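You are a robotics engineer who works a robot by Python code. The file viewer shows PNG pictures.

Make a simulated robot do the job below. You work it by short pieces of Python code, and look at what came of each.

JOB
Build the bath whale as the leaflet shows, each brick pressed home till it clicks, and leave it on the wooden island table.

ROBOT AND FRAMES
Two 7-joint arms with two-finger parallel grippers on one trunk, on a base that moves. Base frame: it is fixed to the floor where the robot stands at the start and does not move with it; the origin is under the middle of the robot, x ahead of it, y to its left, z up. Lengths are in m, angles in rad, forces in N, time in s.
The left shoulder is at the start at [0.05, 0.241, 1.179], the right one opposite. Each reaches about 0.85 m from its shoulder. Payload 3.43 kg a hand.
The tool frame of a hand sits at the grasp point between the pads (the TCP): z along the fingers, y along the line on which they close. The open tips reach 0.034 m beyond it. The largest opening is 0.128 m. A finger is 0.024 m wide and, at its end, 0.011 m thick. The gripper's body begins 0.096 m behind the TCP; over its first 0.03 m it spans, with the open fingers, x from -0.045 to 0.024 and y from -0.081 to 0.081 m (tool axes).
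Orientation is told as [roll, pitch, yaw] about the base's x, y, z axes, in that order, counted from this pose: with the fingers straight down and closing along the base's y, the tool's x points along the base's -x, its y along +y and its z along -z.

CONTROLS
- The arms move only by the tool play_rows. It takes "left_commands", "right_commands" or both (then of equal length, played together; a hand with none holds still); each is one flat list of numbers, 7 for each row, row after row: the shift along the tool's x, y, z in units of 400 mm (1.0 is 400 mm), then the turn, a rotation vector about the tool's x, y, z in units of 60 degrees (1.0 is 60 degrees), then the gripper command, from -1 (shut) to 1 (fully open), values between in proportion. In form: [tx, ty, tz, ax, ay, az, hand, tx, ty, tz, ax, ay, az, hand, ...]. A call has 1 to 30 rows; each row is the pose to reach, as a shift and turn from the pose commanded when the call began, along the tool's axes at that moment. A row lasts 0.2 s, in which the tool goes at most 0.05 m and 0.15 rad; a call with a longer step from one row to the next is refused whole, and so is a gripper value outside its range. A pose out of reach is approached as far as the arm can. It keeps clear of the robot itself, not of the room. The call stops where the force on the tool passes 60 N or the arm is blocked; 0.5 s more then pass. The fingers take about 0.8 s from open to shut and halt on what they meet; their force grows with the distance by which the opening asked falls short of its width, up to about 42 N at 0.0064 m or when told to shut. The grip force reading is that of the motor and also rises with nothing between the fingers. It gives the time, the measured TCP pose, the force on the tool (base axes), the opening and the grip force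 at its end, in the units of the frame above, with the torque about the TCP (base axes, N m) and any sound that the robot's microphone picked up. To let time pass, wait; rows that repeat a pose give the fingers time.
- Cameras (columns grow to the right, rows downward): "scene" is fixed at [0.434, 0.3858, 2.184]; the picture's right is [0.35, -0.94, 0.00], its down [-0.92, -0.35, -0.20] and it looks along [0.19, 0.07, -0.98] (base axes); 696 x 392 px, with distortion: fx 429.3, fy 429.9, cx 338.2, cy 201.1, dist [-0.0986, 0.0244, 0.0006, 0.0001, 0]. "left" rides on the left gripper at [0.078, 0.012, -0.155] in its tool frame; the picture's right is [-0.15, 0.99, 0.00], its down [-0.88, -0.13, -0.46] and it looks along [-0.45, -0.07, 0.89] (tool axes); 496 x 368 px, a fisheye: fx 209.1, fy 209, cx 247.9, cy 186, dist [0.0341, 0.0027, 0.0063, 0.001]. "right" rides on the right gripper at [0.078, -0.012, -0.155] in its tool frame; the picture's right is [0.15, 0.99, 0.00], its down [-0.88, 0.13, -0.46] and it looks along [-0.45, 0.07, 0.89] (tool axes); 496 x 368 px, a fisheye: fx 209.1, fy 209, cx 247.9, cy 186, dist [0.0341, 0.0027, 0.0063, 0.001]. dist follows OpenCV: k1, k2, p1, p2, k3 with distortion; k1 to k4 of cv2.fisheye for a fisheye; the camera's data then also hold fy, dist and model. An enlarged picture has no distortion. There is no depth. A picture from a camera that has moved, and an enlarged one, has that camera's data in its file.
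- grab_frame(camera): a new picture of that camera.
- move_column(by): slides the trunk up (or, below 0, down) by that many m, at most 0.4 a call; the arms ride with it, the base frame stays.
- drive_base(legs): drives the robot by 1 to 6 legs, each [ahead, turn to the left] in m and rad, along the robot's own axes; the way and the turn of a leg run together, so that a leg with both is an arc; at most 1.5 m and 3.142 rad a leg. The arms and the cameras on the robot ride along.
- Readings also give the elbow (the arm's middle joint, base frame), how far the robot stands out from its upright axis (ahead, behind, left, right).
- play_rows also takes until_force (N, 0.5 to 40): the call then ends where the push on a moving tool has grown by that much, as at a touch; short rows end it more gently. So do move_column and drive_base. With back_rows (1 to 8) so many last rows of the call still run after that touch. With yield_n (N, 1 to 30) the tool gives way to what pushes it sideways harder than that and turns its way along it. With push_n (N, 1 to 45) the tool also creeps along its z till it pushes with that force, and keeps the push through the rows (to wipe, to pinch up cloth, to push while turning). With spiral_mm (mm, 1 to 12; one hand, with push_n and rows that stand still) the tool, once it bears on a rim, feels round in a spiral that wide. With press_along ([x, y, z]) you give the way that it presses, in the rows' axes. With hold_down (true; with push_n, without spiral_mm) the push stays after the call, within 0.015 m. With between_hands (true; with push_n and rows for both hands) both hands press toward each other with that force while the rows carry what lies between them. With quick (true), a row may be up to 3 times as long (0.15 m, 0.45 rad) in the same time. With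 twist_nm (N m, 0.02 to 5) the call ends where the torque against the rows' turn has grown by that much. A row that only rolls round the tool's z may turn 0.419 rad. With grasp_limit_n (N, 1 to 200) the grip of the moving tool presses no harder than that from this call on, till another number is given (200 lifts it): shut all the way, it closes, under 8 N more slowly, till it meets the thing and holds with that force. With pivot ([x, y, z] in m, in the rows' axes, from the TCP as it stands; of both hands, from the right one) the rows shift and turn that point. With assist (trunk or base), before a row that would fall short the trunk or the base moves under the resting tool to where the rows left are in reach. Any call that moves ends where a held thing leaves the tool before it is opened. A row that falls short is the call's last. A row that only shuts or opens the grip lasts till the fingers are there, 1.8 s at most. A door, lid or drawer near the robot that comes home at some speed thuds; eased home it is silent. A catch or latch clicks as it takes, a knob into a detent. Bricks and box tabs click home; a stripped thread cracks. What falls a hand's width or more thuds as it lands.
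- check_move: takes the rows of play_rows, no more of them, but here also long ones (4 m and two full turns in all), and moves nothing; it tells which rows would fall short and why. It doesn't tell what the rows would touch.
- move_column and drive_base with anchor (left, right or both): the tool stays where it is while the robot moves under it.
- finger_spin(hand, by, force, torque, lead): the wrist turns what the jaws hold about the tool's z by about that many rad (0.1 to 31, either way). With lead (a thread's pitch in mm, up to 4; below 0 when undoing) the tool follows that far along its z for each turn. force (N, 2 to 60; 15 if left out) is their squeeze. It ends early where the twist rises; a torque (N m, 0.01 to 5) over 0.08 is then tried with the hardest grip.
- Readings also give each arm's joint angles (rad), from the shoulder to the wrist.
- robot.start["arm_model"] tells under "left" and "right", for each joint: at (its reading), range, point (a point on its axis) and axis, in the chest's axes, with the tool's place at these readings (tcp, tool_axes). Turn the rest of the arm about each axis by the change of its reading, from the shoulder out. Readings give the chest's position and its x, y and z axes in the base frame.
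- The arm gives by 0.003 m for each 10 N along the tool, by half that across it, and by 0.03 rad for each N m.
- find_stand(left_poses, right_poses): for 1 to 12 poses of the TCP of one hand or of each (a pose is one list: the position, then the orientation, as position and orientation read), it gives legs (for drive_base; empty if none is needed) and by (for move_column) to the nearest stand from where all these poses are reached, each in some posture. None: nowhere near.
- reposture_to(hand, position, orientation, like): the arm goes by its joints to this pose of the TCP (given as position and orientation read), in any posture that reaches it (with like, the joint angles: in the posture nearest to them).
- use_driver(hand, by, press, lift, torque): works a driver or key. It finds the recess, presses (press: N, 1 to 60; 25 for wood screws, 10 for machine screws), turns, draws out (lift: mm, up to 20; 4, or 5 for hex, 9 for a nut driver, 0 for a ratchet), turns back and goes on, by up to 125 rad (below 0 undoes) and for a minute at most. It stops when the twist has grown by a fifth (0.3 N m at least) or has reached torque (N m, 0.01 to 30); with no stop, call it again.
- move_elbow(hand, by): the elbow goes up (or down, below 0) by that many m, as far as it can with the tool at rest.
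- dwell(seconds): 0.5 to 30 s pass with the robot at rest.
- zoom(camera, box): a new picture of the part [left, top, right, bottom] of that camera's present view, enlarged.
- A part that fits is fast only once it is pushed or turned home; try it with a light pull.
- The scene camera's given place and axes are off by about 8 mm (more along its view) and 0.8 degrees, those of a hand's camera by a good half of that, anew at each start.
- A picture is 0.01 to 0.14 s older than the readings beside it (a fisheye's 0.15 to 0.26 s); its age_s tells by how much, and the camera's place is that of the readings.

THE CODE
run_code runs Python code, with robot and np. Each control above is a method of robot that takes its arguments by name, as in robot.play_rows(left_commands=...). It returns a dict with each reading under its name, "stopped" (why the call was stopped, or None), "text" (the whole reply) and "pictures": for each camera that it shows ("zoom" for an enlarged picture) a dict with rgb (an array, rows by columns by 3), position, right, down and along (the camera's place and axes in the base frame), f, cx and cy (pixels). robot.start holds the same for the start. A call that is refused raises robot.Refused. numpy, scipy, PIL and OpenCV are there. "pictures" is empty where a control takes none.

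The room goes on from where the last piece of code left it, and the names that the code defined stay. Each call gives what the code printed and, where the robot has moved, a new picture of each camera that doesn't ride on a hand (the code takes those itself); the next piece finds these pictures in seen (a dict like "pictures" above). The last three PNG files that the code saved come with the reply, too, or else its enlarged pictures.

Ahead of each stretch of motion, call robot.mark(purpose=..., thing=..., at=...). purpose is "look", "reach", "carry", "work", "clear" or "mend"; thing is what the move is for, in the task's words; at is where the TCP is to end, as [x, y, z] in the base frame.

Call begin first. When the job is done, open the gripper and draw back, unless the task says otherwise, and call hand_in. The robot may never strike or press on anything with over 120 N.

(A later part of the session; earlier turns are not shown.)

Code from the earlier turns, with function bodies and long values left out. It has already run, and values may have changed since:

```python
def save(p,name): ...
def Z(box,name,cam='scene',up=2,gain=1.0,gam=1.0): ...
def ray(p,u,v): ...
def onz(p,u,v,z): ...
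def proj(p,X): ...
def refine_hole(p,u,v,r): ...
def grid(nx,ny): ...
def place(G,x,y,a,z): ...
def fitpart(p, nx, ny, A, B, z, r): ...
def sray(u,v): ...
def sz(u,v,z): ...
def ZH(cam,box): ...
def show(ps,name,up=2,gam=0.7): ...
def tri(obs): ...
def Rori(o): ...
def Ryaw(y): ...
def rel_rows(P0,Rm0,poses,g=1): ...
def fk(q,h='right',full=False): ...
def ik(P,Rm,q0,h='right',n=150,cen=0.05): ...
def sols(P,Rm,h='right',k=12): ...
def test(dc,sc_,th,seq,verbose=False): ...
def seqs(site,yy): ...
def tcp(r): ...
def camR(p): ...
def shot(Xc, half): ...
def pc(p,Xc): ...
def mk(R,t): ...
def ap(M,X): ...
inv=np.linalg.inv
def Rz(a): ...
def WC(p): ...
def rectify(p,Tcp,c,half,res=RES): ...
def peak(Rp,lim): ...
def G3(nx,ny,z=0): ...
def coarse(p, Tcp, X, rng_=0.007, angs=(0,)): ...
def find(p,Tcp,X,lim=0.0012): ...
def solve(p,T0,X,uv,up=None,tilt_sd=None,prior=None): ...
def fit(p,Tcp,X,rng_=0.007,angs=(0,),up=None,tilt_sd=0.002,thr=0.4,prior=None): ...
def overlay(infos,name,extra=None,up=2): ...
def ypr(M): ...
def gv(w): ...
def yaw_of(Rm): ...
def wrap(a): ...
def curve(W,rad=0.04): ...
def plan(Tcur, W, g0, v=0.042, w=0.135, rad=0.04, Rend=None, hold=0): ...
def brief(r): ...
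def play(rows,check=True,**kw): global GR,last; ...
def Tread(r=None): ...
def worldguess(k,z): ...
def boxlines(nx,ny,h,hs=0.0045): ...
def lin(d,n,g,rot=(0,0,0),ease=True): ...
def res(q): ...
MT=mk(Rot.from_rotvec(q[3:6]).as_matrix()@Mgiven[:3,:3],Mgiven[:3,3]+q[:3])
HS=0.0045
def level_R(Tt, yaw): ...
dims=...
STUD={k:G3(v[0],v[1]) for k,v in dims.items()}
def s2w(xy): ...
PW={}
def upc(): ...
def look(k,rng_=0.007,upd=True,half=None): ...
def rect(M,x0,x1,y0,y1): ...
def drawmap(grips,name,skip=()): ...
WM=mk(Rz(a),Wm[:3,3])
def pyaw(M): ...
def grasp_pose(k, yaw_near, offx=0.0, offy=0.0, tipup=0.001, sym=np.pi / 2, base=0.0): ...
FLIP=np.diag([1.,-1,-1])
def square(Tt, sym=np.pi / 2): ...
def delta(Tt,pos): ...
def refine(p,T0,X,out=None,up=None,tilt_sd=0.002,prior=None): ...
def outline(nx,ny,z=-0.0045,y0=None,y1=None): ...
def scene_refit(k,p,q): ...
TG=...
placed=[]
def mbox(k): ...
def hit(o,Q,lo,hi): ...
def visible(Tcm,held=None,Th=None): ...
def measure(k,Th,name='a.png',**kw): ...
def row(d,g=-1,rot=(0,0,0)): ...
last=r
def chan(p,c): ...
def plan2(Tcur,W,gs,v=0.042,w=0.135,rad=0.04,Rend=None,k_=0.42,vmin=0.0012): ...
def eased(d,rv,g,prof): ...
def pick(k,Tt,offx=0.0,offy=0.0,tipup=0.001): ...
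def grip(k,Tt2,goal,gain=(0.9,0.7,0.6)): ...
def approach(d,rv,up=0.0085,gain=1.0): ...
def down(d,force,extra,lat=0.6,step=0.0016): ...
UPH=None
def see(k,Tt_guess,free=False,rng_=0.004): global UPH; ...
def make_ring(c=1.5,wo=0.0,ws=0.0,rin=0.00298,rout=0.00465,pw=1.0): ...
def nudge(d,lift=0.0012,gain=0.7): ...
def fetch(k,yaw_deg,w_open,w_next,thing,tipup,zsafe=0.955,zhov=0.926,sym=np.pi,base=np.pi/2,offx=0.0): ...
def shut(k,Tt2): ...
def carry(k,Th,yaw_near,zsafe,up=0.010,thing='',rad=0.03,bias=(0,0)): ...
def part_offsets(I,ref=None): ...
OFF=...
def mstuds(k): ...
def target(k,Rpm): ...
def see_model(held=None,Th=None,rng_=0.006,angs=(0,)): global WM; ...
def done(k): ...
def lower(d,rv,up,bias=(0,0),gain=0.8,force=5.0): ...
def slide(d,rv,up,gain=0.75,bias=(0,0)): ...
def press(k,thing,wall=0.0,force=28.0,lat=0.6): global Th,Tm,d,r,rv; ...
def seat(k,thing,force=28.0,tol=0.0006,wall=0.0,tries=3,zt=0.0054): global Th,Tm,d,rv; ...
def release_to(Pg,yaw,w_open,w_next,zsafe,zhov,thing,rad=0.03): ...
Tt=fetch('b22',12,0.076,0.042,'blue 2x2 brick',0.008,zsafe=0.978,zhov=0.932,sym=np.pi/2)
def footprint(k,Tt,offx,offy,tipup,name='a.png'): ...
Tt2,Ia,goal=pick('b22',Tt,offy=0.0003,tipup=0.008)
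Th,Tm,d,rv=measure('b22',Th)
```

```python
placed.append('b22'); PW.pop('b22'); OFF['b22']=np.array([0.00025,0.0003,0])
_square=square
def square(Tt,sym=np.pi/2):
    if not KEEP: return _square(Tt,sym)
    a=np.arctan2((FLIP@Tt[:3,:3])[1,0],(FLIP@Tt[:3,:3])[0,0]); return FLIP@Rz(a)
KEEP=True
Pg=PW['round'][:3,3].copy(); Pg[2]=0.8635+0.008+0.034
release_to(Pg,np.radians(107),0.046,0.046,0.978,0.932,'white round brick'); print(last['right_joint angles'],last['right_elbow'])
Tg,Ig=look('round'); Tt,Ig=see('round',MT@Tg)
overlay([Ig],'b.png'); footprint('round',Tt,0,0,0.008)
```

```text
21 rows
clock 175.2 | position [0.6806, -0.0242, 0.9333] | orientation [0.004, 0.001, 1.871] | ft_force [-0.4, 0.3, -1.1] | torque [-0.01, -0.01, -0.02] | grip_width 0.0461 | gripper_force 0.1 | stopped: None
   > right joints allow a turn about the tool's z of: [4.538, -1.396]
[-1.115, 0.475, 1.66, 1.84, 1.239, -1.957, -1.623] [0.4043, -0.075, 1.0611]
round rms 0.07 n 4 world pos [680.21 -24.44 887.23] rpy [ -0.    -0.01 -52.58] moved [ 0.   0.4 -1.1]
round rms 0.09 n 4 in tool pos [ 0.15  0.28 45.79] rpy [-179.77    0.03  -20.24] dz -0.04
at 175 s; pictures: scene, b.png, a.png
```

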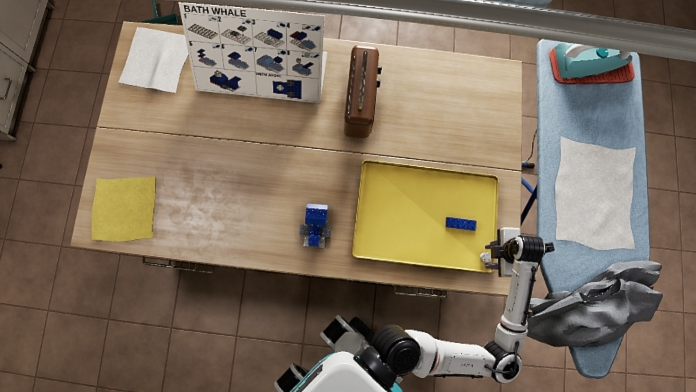

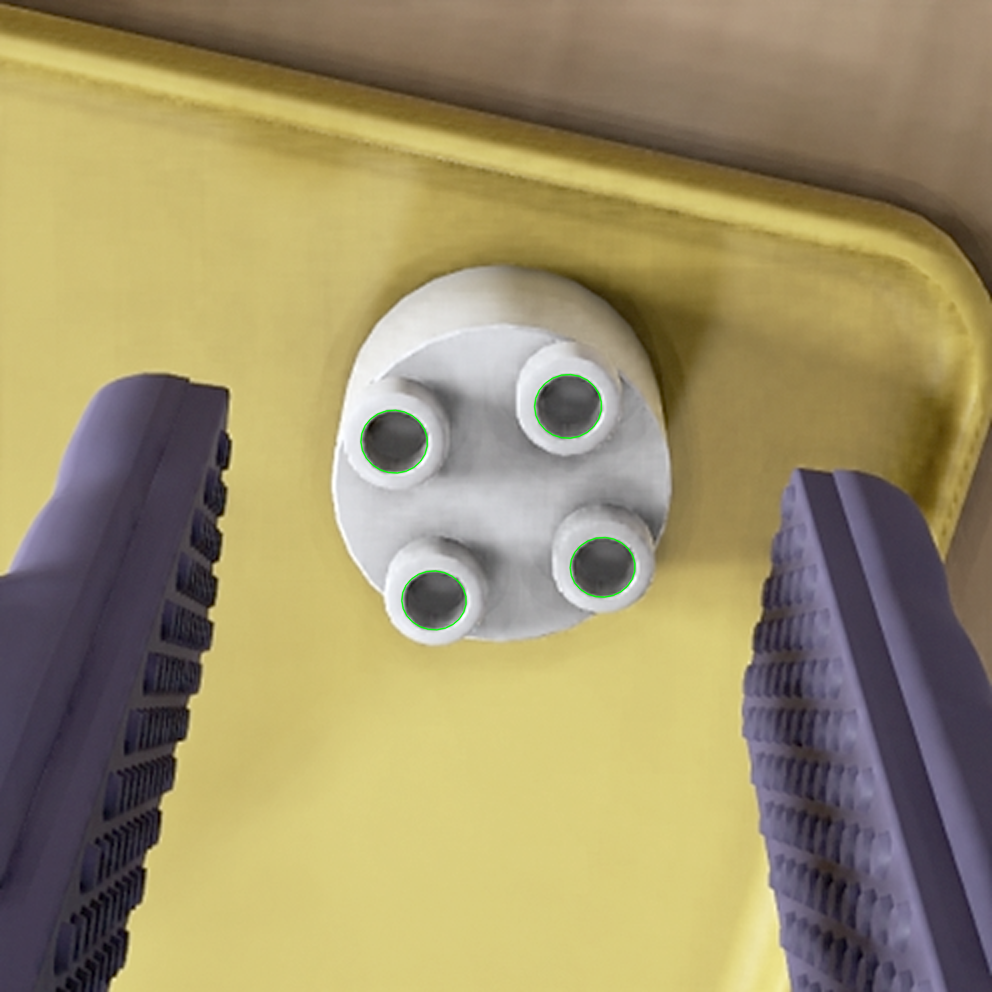

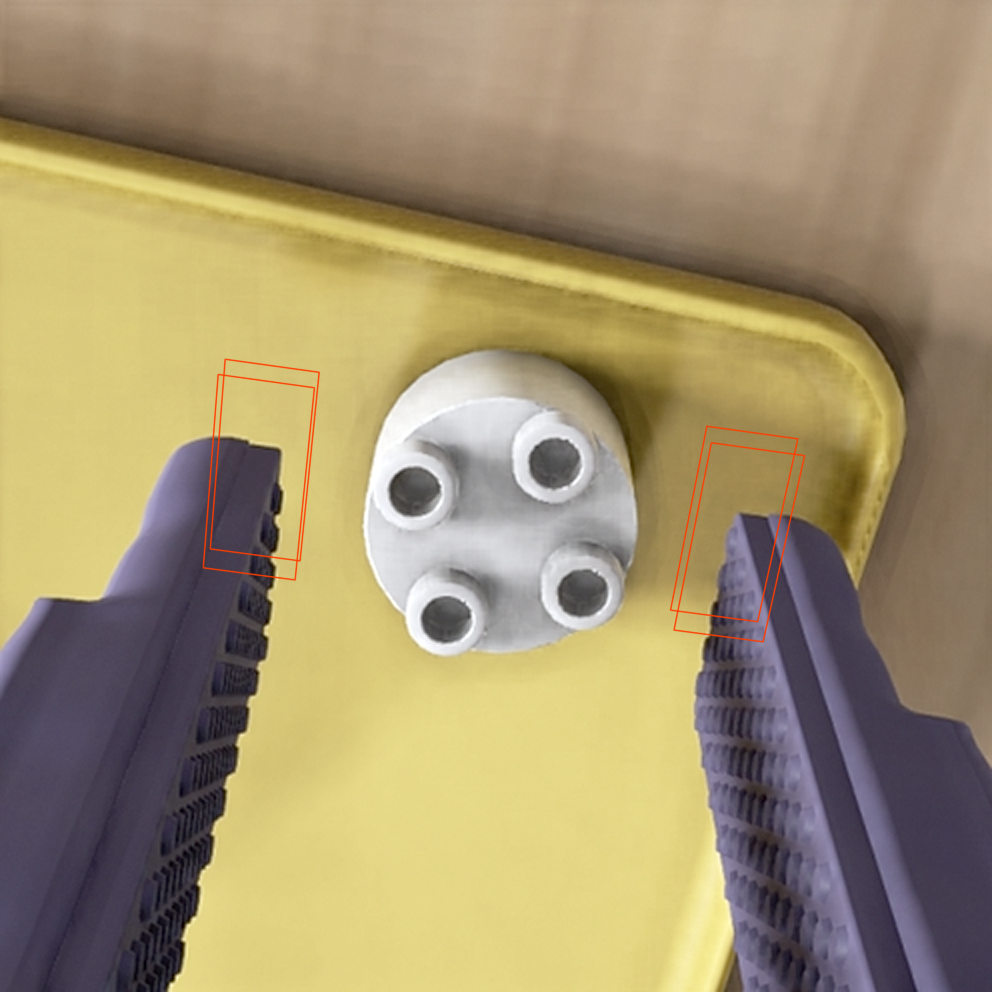

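```python
Tt2,Ia,goal=pick('round',Tt,tipup=0.0075)
assert abs(Tt2[1,3])<0.005 and abs(last['right_ft_force'][2])<2.5
play(row([0,0,0],-1)*2,check=False)
g_=Tt2.copy(); g_[1,3]=0
Tc_=inv(MT)@g_; p=shot(Tc_[:3,3],0.043); T_,I=fit(p,Tc_,STUD['round'],rng_=0.004,angs=range(-12,13,3),up=UPH,tilt_sd=0.006)
Th,Ia=see('round',MT@T_,free=True); overlay([Ia],'b.png')
assert abs(last['right_grip_width']-0.0305)<0.0025 and Ia['rms']<0.5
r=carry('round',Th,np.radians(85),0.992,up=0.012,thing='white round brick')
Th,Tm,d,rv=measure('round',Th)
```

```text
move [ 0.2  0.4 27.7] [ 0.0039 -0.0009 -0.    ]
clock 176.7 | position [0.6804, -0.0256, 0.9016] | orientation [-0.008, -0.001, 1.872] | ft_force [-0.4, 0.2, 0.5] | torque [0.02, 0.01, -0.01] | grip_width 0.0461 | gripper_force 0.2 | stopped: None
   > right joints allow a turn about the tool's z of: [4.712, -1.396]
round rms 0.34 n 4 in tool pos [-0.31 -0.2  15.68] rpy [179.57  -0.12 -20.28] dz -0.33
clock 177.7 | position [0.6804, -0.0256, 0.9015] | orientation [-0.008, -0.003, 1.872] | ft_force [0.3, -0.3, 1.7] | torque [0.0, -0.01, -0.05] | grip_width 0.0304 | gripper_force 41.9 | stopped: None
   > right joints allow a turn about the tool's z of: [4.712, -1.396]
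round rms 0.39 n 4 in tool pos [-0.54 -0.15 15.65] rpy [179.83  -0.32 -20.29] dz -0.61
21 rows [107.2577  84.3419]
Traceback (most recent call last):
  File "code82", line 9, in <module>
    r=carry('round',Th,np.radians(85),0.992,up=0.012,thing='white round brick')
  File "code57", line 9, in carry
    print(len(rows)//7,'rows',np.degrees([y0,y1])); return play(rows)
                                                           ~~~~^^^^^^
  File "code18", line 44, in play
    if 'every row is in reach' not in c: raise RuntimeError(c)
                                         ^^^^^^^^^^^^^^^^^^^^^
RuntimeError: right hand would fall short: row 3, 4, 5, 6, 7 (row 3: joint 1, 6 at its end (1 is at the shoulder); short by 0.022 m and 0.0 rad; another posture of the arm reaches the last pose; with assist the robot looks for a place from which the rows are in reach)
at 178 s; pictures: scene, b.png
```

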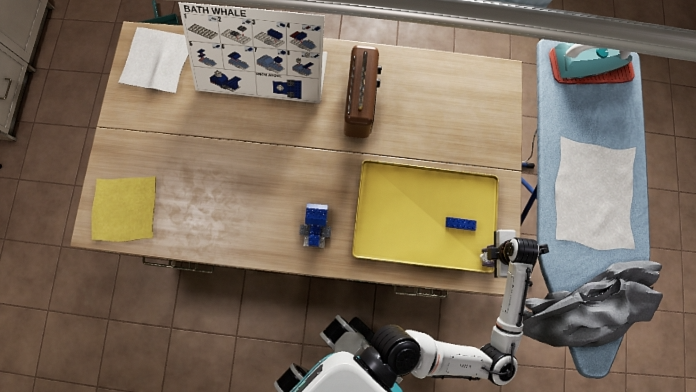

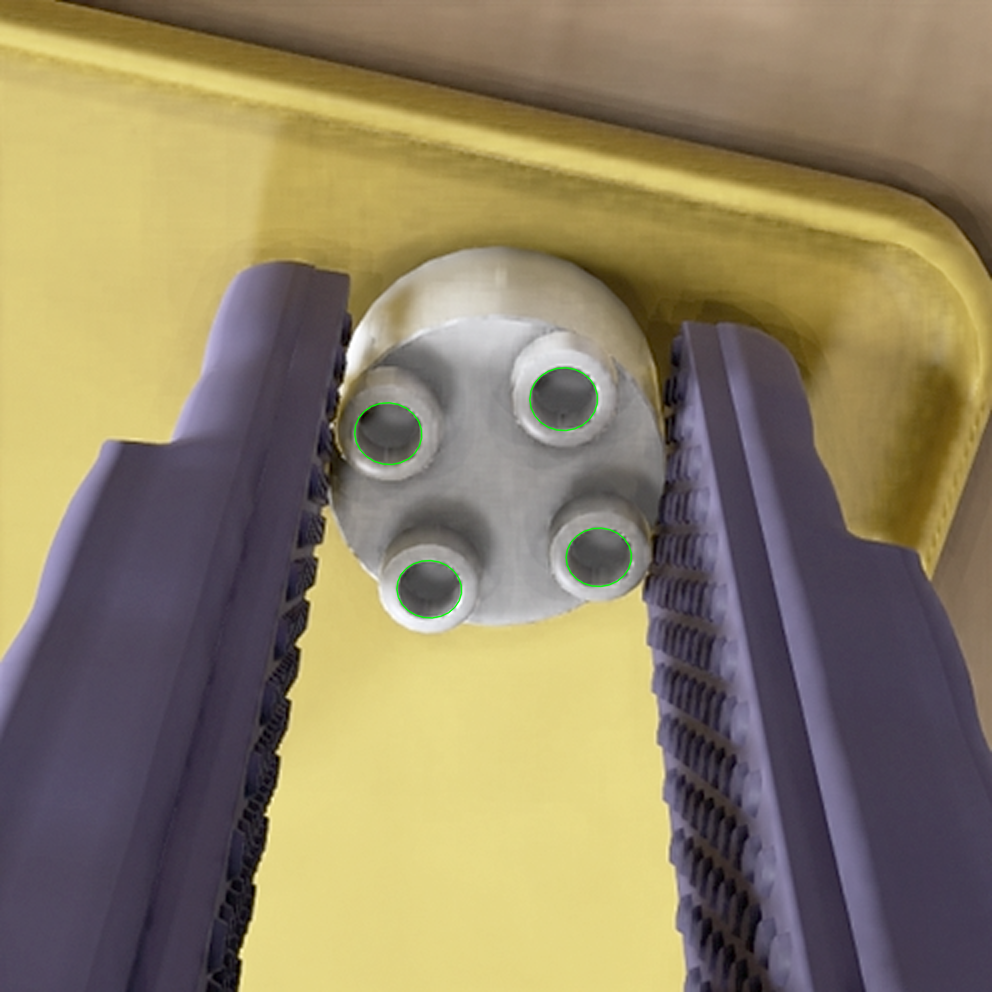

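```python
import inspect
print(Tread()); print(WM); print(Th)
```

```text
[[ 0.2967 -0.955   0.0067  0.6804]
 [-0.955  -0.2966  0.0052 -0.0256]
 [-0.003  -0.008  -1.      0.9015]
 [ 0.      0.      0.      1.    ]]
[[ 0.9675 -0.2527  0.      0.5949]
 [ 0.2527  0.9675  0.      0.5003]
 [ 0.      0.      1.      0.8717]
 [ 0.      0.      0.      1.    ]]
[[ 0.9379 -0.3469  0.0041 -0.0005]
 [-0.3468 -0.9379 -0.0047 -0.0002]
 [ 0.0055  0.003  -1.      0.0156]
 [ 0.      0.      0.      1.    ]]
at 178 s; pictures: none, as the robot has not moved
```

```python
Tc=Tread();P=Tc[:3,3];y0=yaw_of(Tc[:3,:3])
Tt_=WM@target('round',WM[:3,:3].T@Ryaw(np.radians(85))@Th[:3,:3])@inv(Th); Q=Tt_[:3,3]; y1=y0+wrap(yaw_of(Tt_[:3,:3])-y0)
print(Q,np.degrees([y0,y1]),PW)
for zl,zm,ym in [(0.95,0.98,0.2),(0.945,0.975,0.25)]:
    f=(ym-P[1])/(Q[1]-P[1])
    rows=plan2(Tc,[[P[0],P[1],zl,y0],[P[0]+(Q[0]-P[0])*f,ym,zm,y0+(y1-y0)*f],[Q[0],Q[1],0.99,y1],[Q[0],Q[1],Q[2]+0.012,y1]],[-1]*4,rad=0.03,Rend=Tt_[:3,:3])
    print(len(rows)//7, robot.check_move(right_commands=rows)['text'][:600])
Z([230,130,480,290],'a.png')
```

```text
[0.6258 0.5082 0.9449] [107.2577  84.3419] {'p26': array([[ 0.2301,  0.9732,  0.    ,  0.7553],
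       [-0.9732,  0.2301, -0.    ,  0.0781],
       [-0.    ,  0.    ,  1.    ,  0.8755],
       [ 0.    ,  0.    ,  0.    ,  1.    ]]), 'round': array([[ 0.6077,  0.7942, -0.0001,  0.6802],
       [-0.7942,  0.6077,  0.0002, -0.0244],
       [ 0.0003, -0.0001,  1.    ,  0.8872],
       [ 0.    ,  0.    ,  0.    ,  1.    ]])}
20 every row is in reach
20 every row is in reach
at 178 s; pictures: scene, a.png
```

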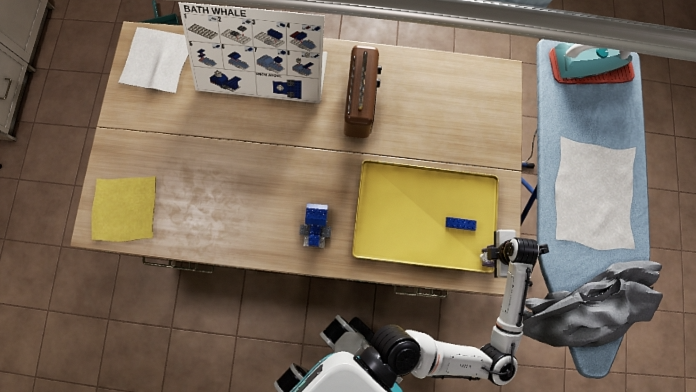

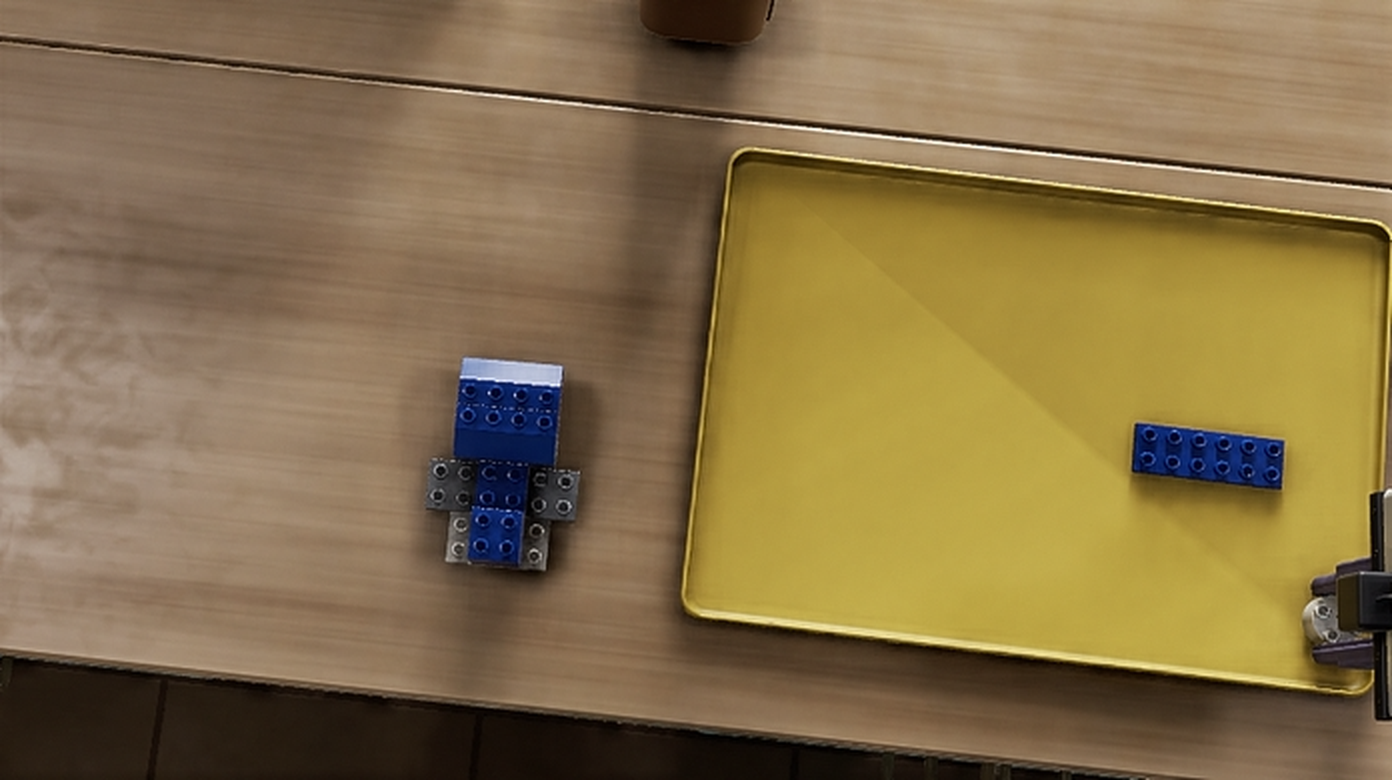

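```python
Z([175,0,330,105],'a.png'); Z([245,42,325,102],'b.png'); print(TG, OFF)
```

```text
{'grey1': (-0.016, -0.032, 0.0064, 2, 2), 'grey2': (-0.016, 0.032, 0.0064, 2, 2), 'brickA': (-0.032, 0, 0.0192, 4, 2), 'red': (0.048, 0, 0.0064, 2, 4), 'brickB': (0.016, 0, 0.0192, 2, 4), 'plate1': (0.048, 0, 0.0128, 2, 4), 'plate2': (0.048, 0, 0.019200000000000002, 2, 4), 'slope1': (0.048, 0, 0.0384, 2, 4), 'slope2': (0.016, 0, 0.0384, 2, 4), 'b22': (-0.048, 0, 0.0384, 2, 2), 'round': (0.032, 0, 0.0576, 2, 2), 'p26': (-0.048, 0, 0.0448, 2, 6)} {'brickA': array([0.0001, 0.0002, 0.    ]), 'grey1': array([0.0001, 0.0001, 0.    ]), 'grey2': array([0.0001, 0.    , 0.    ]), 'red': array([0.0001, 0.    , 0.    ]), 'brickB': array([0.0002, 0.0001, 0.    ]), 'plate1': array([0.0002, 0.0001, 0.    ]), 'plate2': array([0.0003, 0.0001, 0.    ]), 'slope1': array([0.0002, 0.0001, 0.    ]), 'slope2': array([0.0003, 0.0002, 0.    ]), 'b22': array([0.0003, 0.0003, 0.    ])}
at 178 s; pictures: a.png, b.png
```

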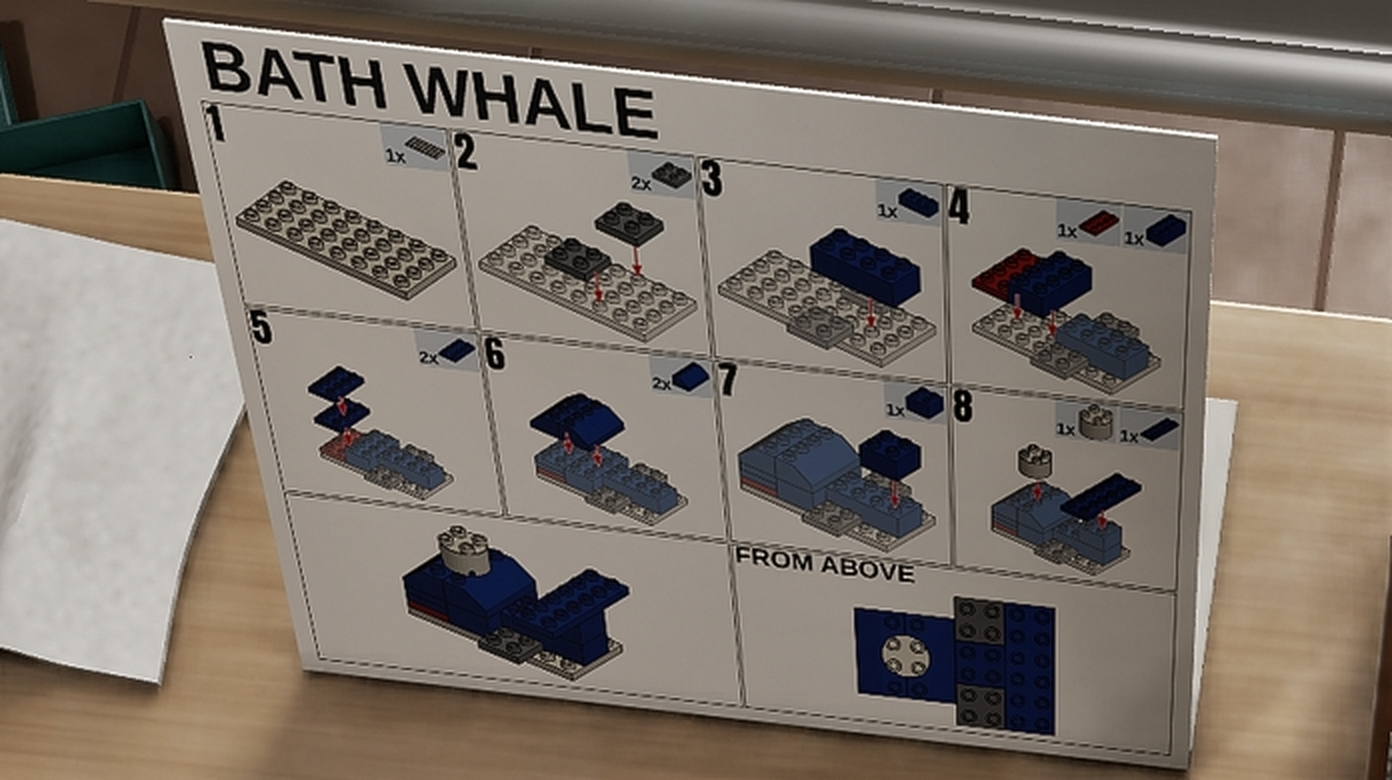

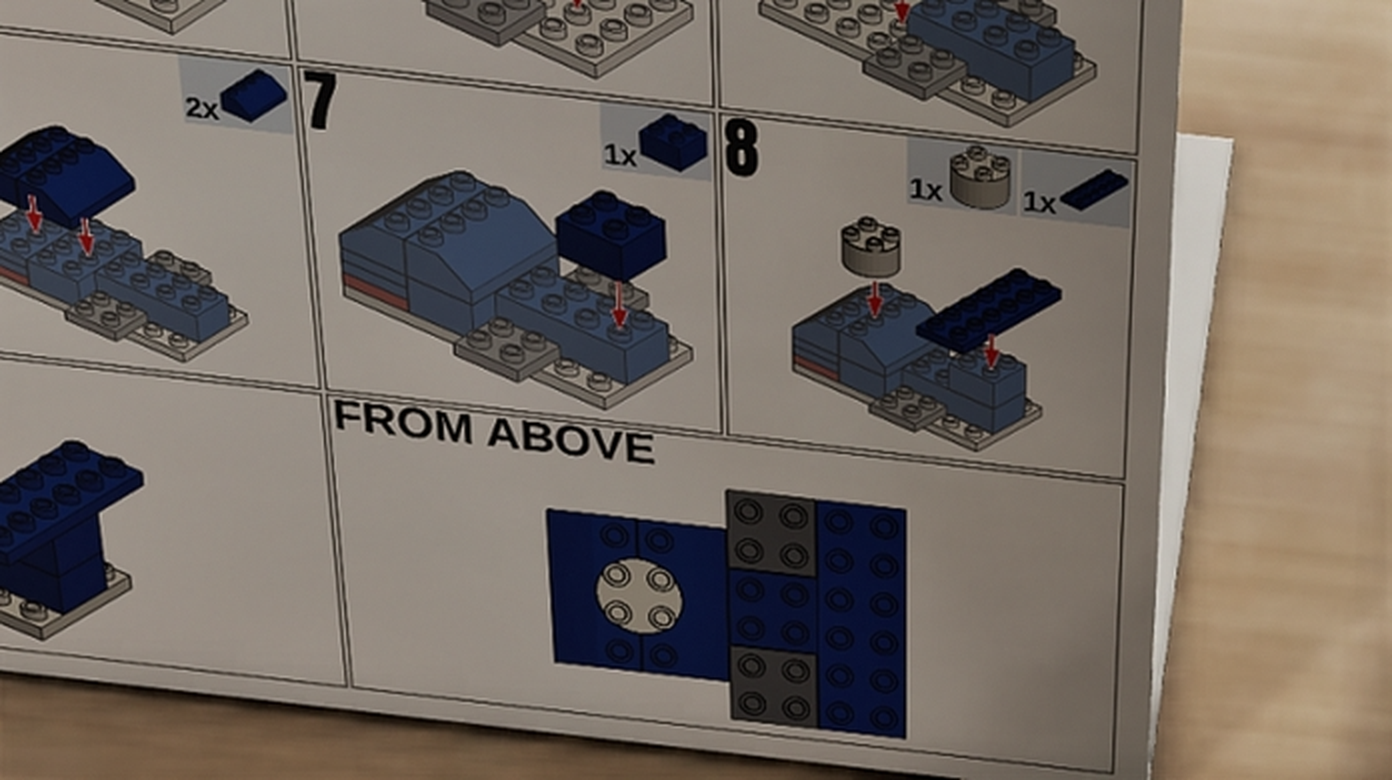

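```python
zl,zm,ym=0.95,0.98,0.2; f=(ym-P[1])/(Q[1]-P[1])
rows=plan2(Tc,[[P[0],P[1],zl,y0],[P[0]+(Q[0]-P[0])*f,ym,zm,y0+(y1-y0)*f],[Q[0],Q[1],0.985,y1],[Q[0],Q[1],Q[2]+0.012,y1]],[-1]*4,rad=0.03,Rend=Tt_[:3,:3])
robot.mark(purpose='carry',thing='white round 2x2 brick',at=[float(x) for x in Q])
play(rows)
Th,Tm,d,rv=measure('round',Th)
```

```text
clock 181.8 | position [0.6279, 0.5076, 0.9565] | orientation [-0.003, 0.011, 1.47] | ft_force [-0.1, 0.3, 1.0] | torque [0.02, 0.0, -0.01] | grip_width 0.0303 | gripper_force 41.8 | stopped: None
   > right joints allow a turn about the tool's z of: [2.967, -3.142]
round rms 0.32 n 4 in tool pos [-0.33 -0.15 14.94] rpy [179.97  -0.23 -20.18] dz 0.16
model rms 0.48 n 19/19 pos [596.39 498.98 868.89] rpy [ 0.06 -0.1  14.67] moved [ 1.5 -1.4 -2.8]
part off its seat (model axes) pos [ 0.78  0.39 15.01] rpy [-0.48  0.18 -0.26]
tool move to seat [ 0.59  0.62 15.02] [ 0.0001 -0.009  -0.0046]
at 182 s; pictures: scene, a.png
```

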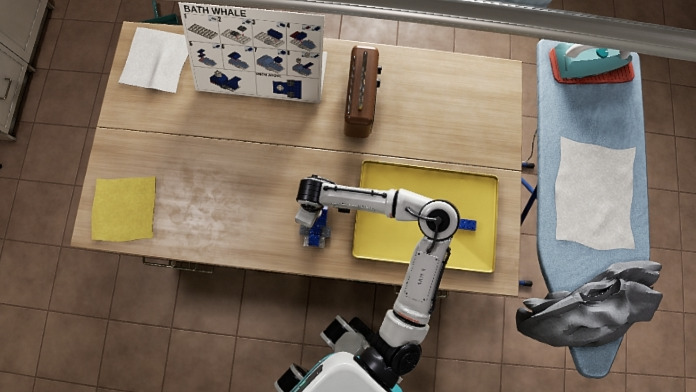

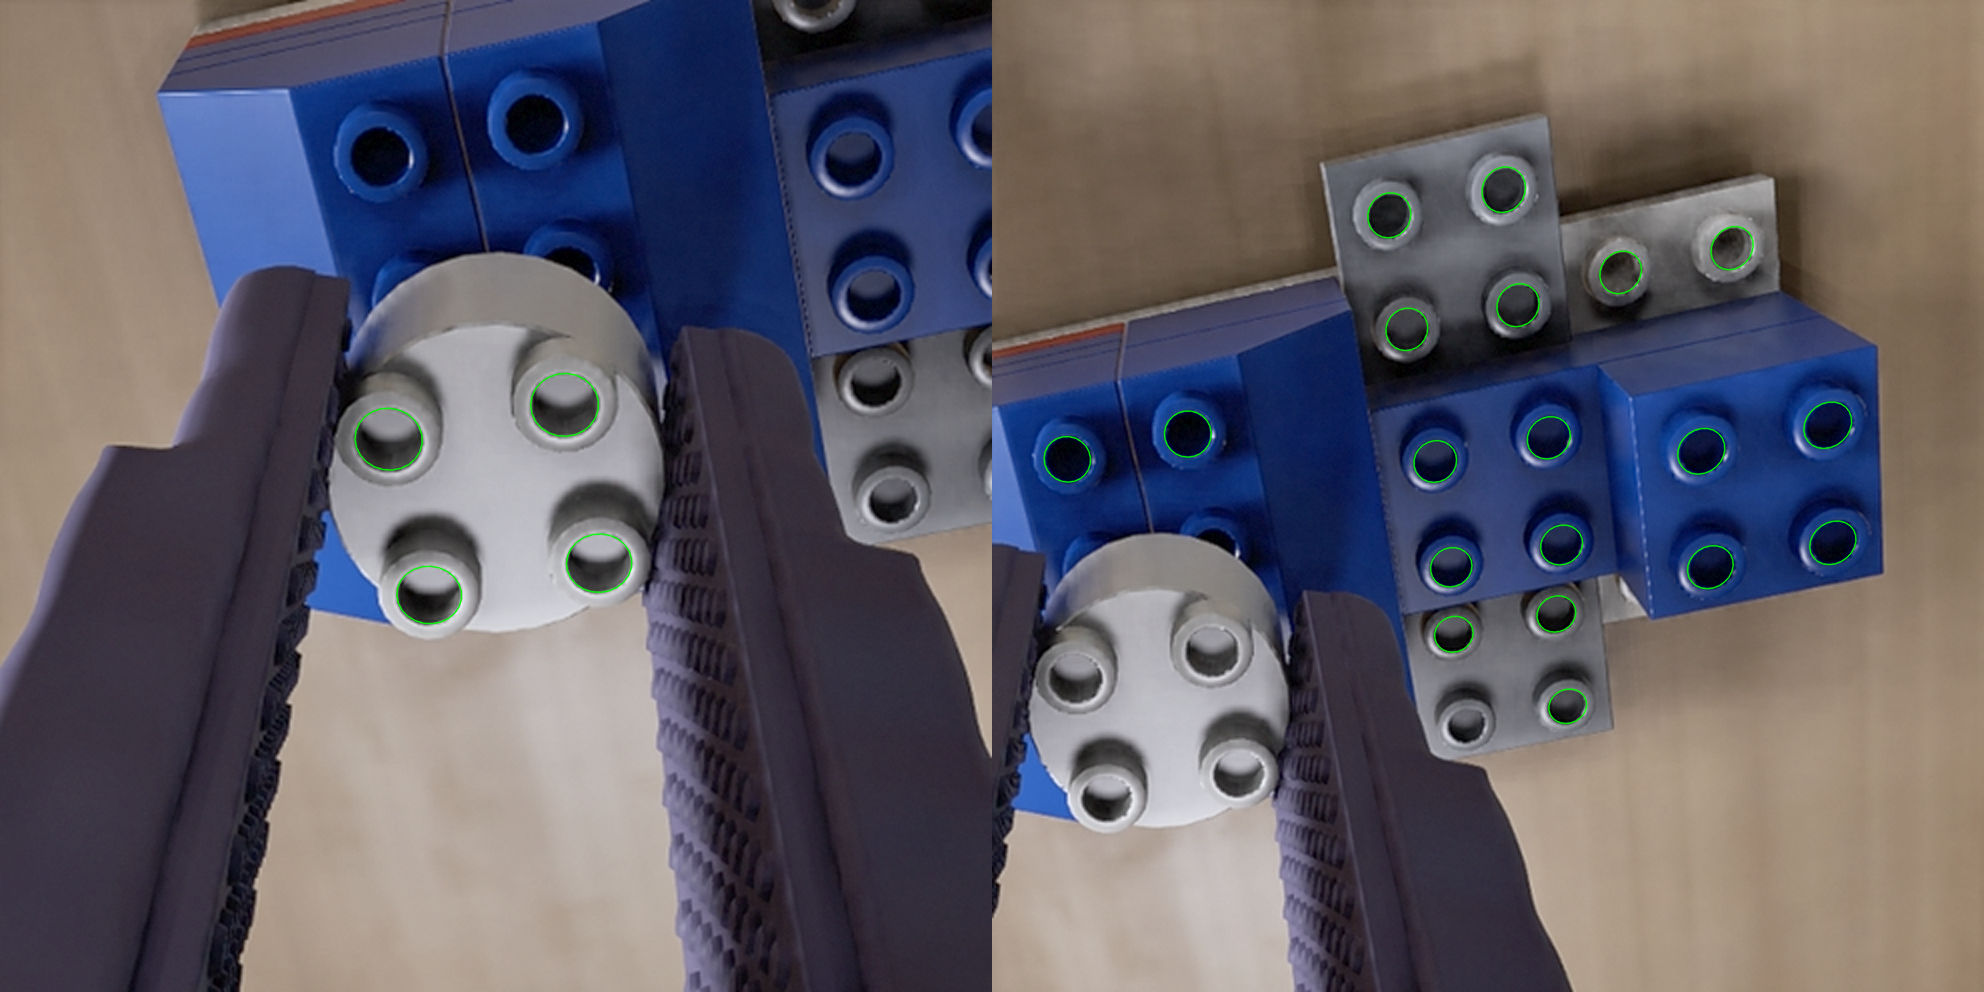

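```python
robot.mark(purpose='carry',thing='white round 2x2 brick',at=[float(x) for x in ap(Tread(),d)[0]])
approach(d,rv,up=0.0066,gain=0.8)
Th,Tm,d,rv=measure('round',Th)
```

```text
clock 183.1 | position [0.627, 0.509, 0.9489] | orientation [0.001, 0.002, 1.472] | ft_force [0.0, -0.7, -0.4] | torque [0.01, 0.01, 0.02] | grip_width 0.0303 | gripper_force 41.9 | stopped: None
   > right joints allow a turn about the tool's z of: [2.793, -3.142]
round rms 0.24 n 4 in tool pos [-0.35 -0.14 15.03] rpy [179.9   -0.16 -20.18] dz -0.01
model rms 0.52 n 19/19 pos [594.98 501.37 870.4 ] rpy [ 0.14 -0.13 14.7 ] moved [-1.4  2.4  1.5]
part off its seat (model axes) pos [ 1.04 -0.47  5.79] rpy [-0.07  0.33 -0.17]
tool move to seat [-0.06  1.19  5.8 ] [ 0.0049 -0.0031 -0.003 ]
at 183 s; pictures: scene, a.png
```

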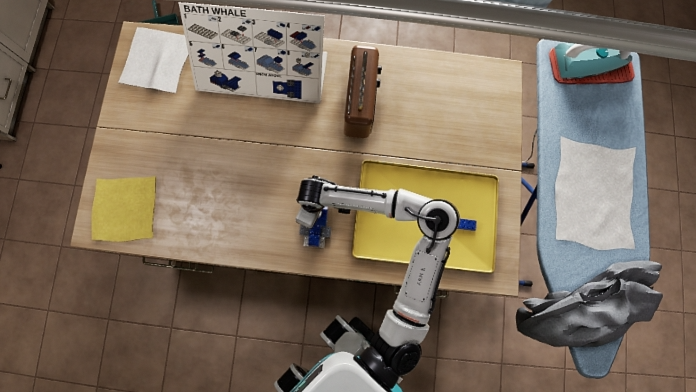

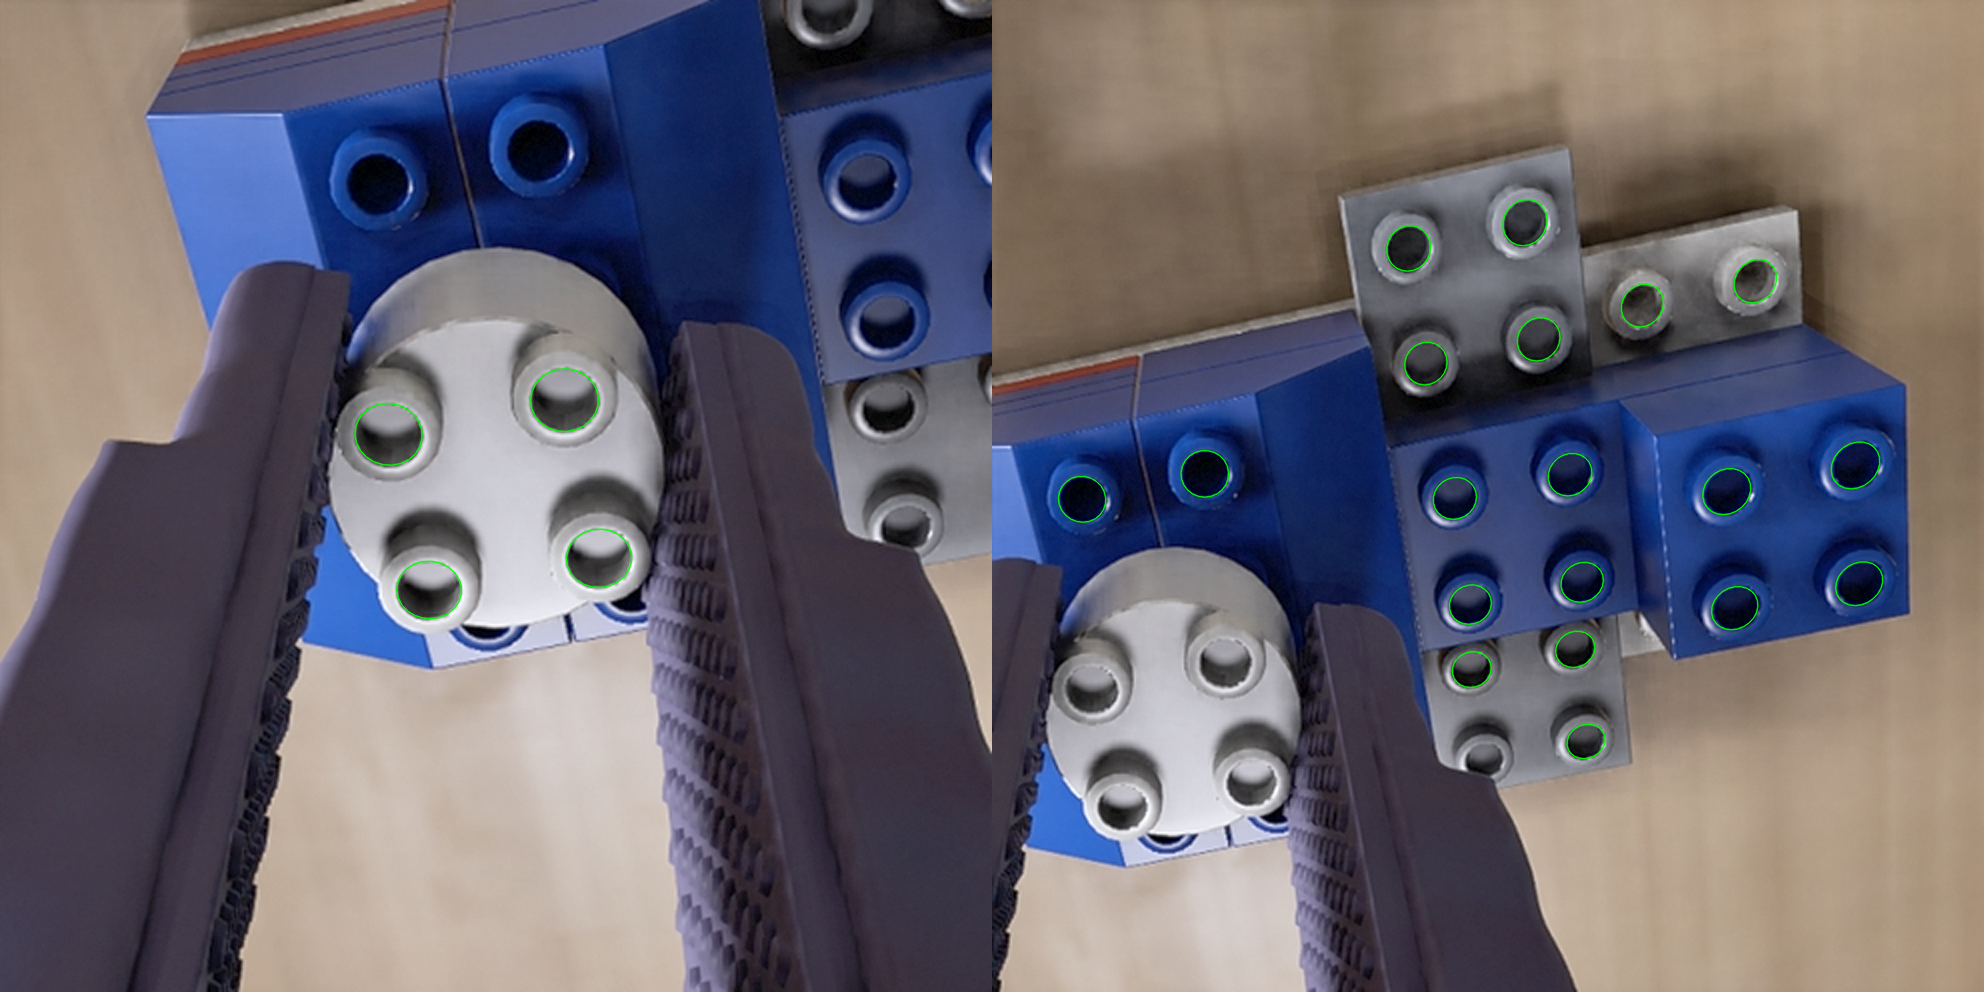

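```python
ok=seat('round','white round 2x2 brick',force=22.0,tol=0.0006,tries=3); print(ok)
```

```text
clock 183.7 | position [0.6255, 0.5086, 0.9481] | orientation [0.001, 0.001, 1.472] | ft_force [-0.2, 0.1, 0.6] | torque [0.0, 0.04, -0.01] | grip_width 0.0303 | gripper_force 41.9 | stopped: None
   > right joints allow a turn about the tool's z of: [2.793, -3.142]
round rms 0.24 n 4 in tool pos [-0.37 -0.14 15.08] rpy [179.9   -0.17 -20.18] dz -0.11
model rms 0.56 n 19/19 pos [594.28 500.11 870.84] rpy [ 0.21 -0.16 14.71] moved [-0.7 -1.3  0.4]
part off its seat (model axes) pos [0.52 0.66 4.49] rpy [-0.08  0.33 -0.2 ]
tool move to seat [0.83 0.31 4.49] [ 0.0049 -0.0032 -0.0035]
clock 184.4 | position [0.6254, 0.5085, 0.9496] | orientation [0.001, 0.001, 1.472] | ft_force [0.6, -0.8, 0.3] | torque [0.0, 0.01, 0.01] | grip_width 0.0303 | gripper_force 42.2 | stopped: None
   > right joints allow a turn about the tool's z of: [2.793, -3.316]
round rms 0.24 n 4 in tool pos [-0.33 -0.14 14.97] rpy [179.88  -0.19 -20.15] dz 0.15
model rms 0.55 n 19/19 pos [594.66 500.32 871.89] rpy [ 0.19 -0.16 14.72] moved [0.4 0.2 1.1]
part off its seat (model axes) pos [-0.04  0.42  5.05] rpy [-0.04  0.36 -0.24]
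tool move to seat [ 0.4  -0.11  5.05] [ 0.0056 -0.0028 -0.0041]
clock 186.8 | position [0.6258, 0.5084, 0.9435] | orientation [-0.004, -0.001, 1.472] | ft_force [0.0, -1.0, 3.3] | torque [0.01, -0.06, -0.02] | grip_width 0.0303 | gripper_force 41.9 | stopped: stopped in row 9 (right hand): the force on the tool changed by as much as was asked; the commanded pose now lies on the row's line, as far along as the tool got
   > right joints allow a turn about the tool's z of: [2.793, -3.316]
   > heard: click
   > stopped in row 9 (right hand): the force on the tool changed by as much as was asked; the commanded pose now lies on the row's line, as far along as the tool got
round rms 0.23 n 4 in tool pos [-0.37 -0.13 15.08] rpy [179.89  -0.18 -20.18] dz 0.02
model rms 0.56 n 19/19 pos [595.27 500.26 871.08] rpy [ 0.16 -0.13 14.78] moved [ 0.6 -0.1 -0.8]
part off its seat (model axes) pos [-0.2   0.4  -0.33] rpy [-0.01  0.01 -0.26]
tool move to seat [ 0.31 -0.33 -0.33] [ 0.0001 -0.0002 -0.0045]
True
at 187 s; pictures: scene, a.png
```

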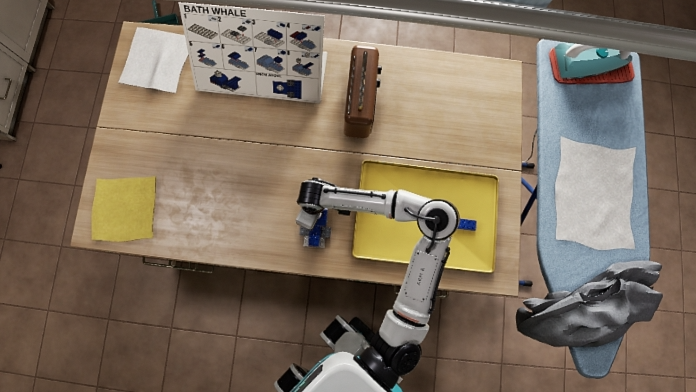

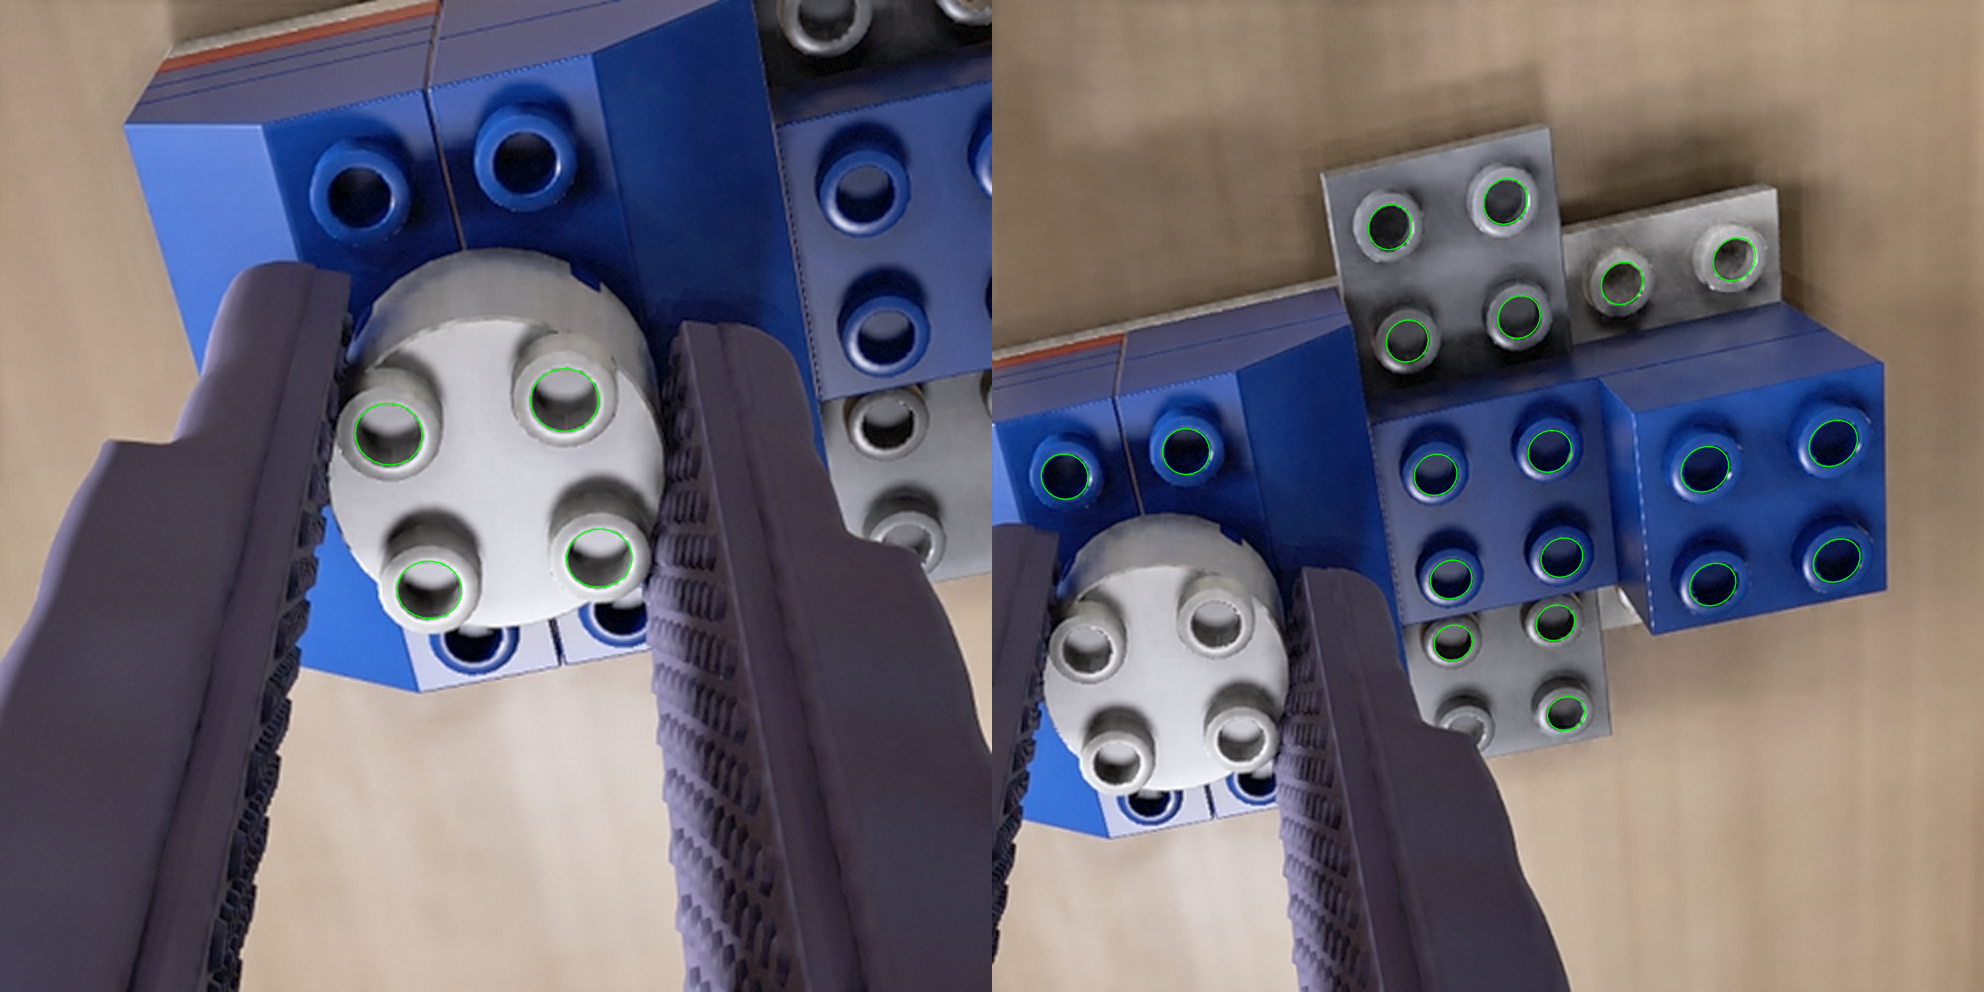

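```python
done('round'); KEEP=False
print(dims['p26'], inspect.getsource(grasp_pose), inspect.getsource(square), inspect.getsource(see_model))
Pg,yg=grasp_pose('p26',np.radians(104),tipup=0.0015,sym=np.pi,base=0); print(Pg,np.degrees(yg))
Tc=Tread(); P=Tc[:3,3]; y0=yaw_of(Tc[:3,:3]); yw=y0+wrap(yg-y0); M=P[:2]+(Pg[:2]-P[:2])*0.3
for zs,z3 in [(0.985,0.96),(0.985,0.95)]:
    rows=[0,0,0,0,0,0,gv(0.046)]+plan2(Tc,[[P[0],P[1],zs,y0],[M[0],M[1],zs,y0+(yw-y0)*0.3],[Pg[0],Pg[1],z3,yw],[Pg[0],Pg[1],0.926,yw]],[gv(0.046),gv(0.046),gv(0.044),gv(0.044)],rad=0.03)
    print(len(rows)//7, robot.check_move(right_commands=rows)['text'][:600])
rr=rel_rows(P,Tc[:3,:3],[(np.array([Pg[0],Pg[1],0.926]),Ryaw(yw)),(Pg,Ryaw(yw)),(np.array([Pg[0],Pg[1],0.95]),Ryaw(yw))],-1)
print(robot.check_move(right_commands=rr)['text'][:600])
```

```text
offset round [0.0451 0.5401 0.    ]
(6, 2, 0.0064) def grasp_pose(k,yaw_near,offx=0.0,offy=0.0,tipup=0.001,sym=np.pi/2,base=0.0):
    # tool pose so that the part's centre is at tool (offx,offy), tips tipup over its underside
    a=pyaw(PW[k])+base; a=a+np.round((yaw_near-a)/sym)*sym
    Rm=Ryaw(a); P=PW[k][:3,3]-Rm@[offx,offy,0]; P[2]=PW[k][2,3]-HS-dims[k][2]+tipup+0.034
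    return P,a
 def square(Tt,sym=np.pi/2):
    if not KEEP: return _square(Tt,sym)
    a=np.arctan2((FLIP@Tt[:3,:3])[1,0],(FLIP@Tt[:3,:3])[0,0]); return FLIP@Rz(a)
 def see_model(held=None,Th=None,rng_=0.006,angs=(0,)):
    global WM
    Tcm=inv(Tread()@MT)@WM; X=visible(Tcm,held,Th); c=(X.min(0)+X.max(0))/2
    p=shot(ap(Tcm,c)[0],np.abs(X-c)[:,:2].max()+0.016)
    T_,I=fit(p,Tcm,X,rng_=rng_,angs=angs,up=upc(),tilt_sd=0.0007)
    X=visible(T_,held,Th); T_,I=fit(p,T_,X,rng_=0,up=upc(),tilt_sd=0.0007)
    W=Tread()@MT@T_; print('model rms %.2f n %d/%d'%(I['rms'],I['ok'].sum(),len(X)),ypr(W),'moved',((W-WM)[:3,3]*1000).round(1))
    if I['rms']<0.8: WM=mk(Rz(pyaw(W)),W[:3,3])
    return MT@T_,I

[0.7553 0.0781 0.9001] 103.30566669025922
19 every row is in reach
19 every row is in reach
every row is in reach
at 187 s; pictures: scene
```

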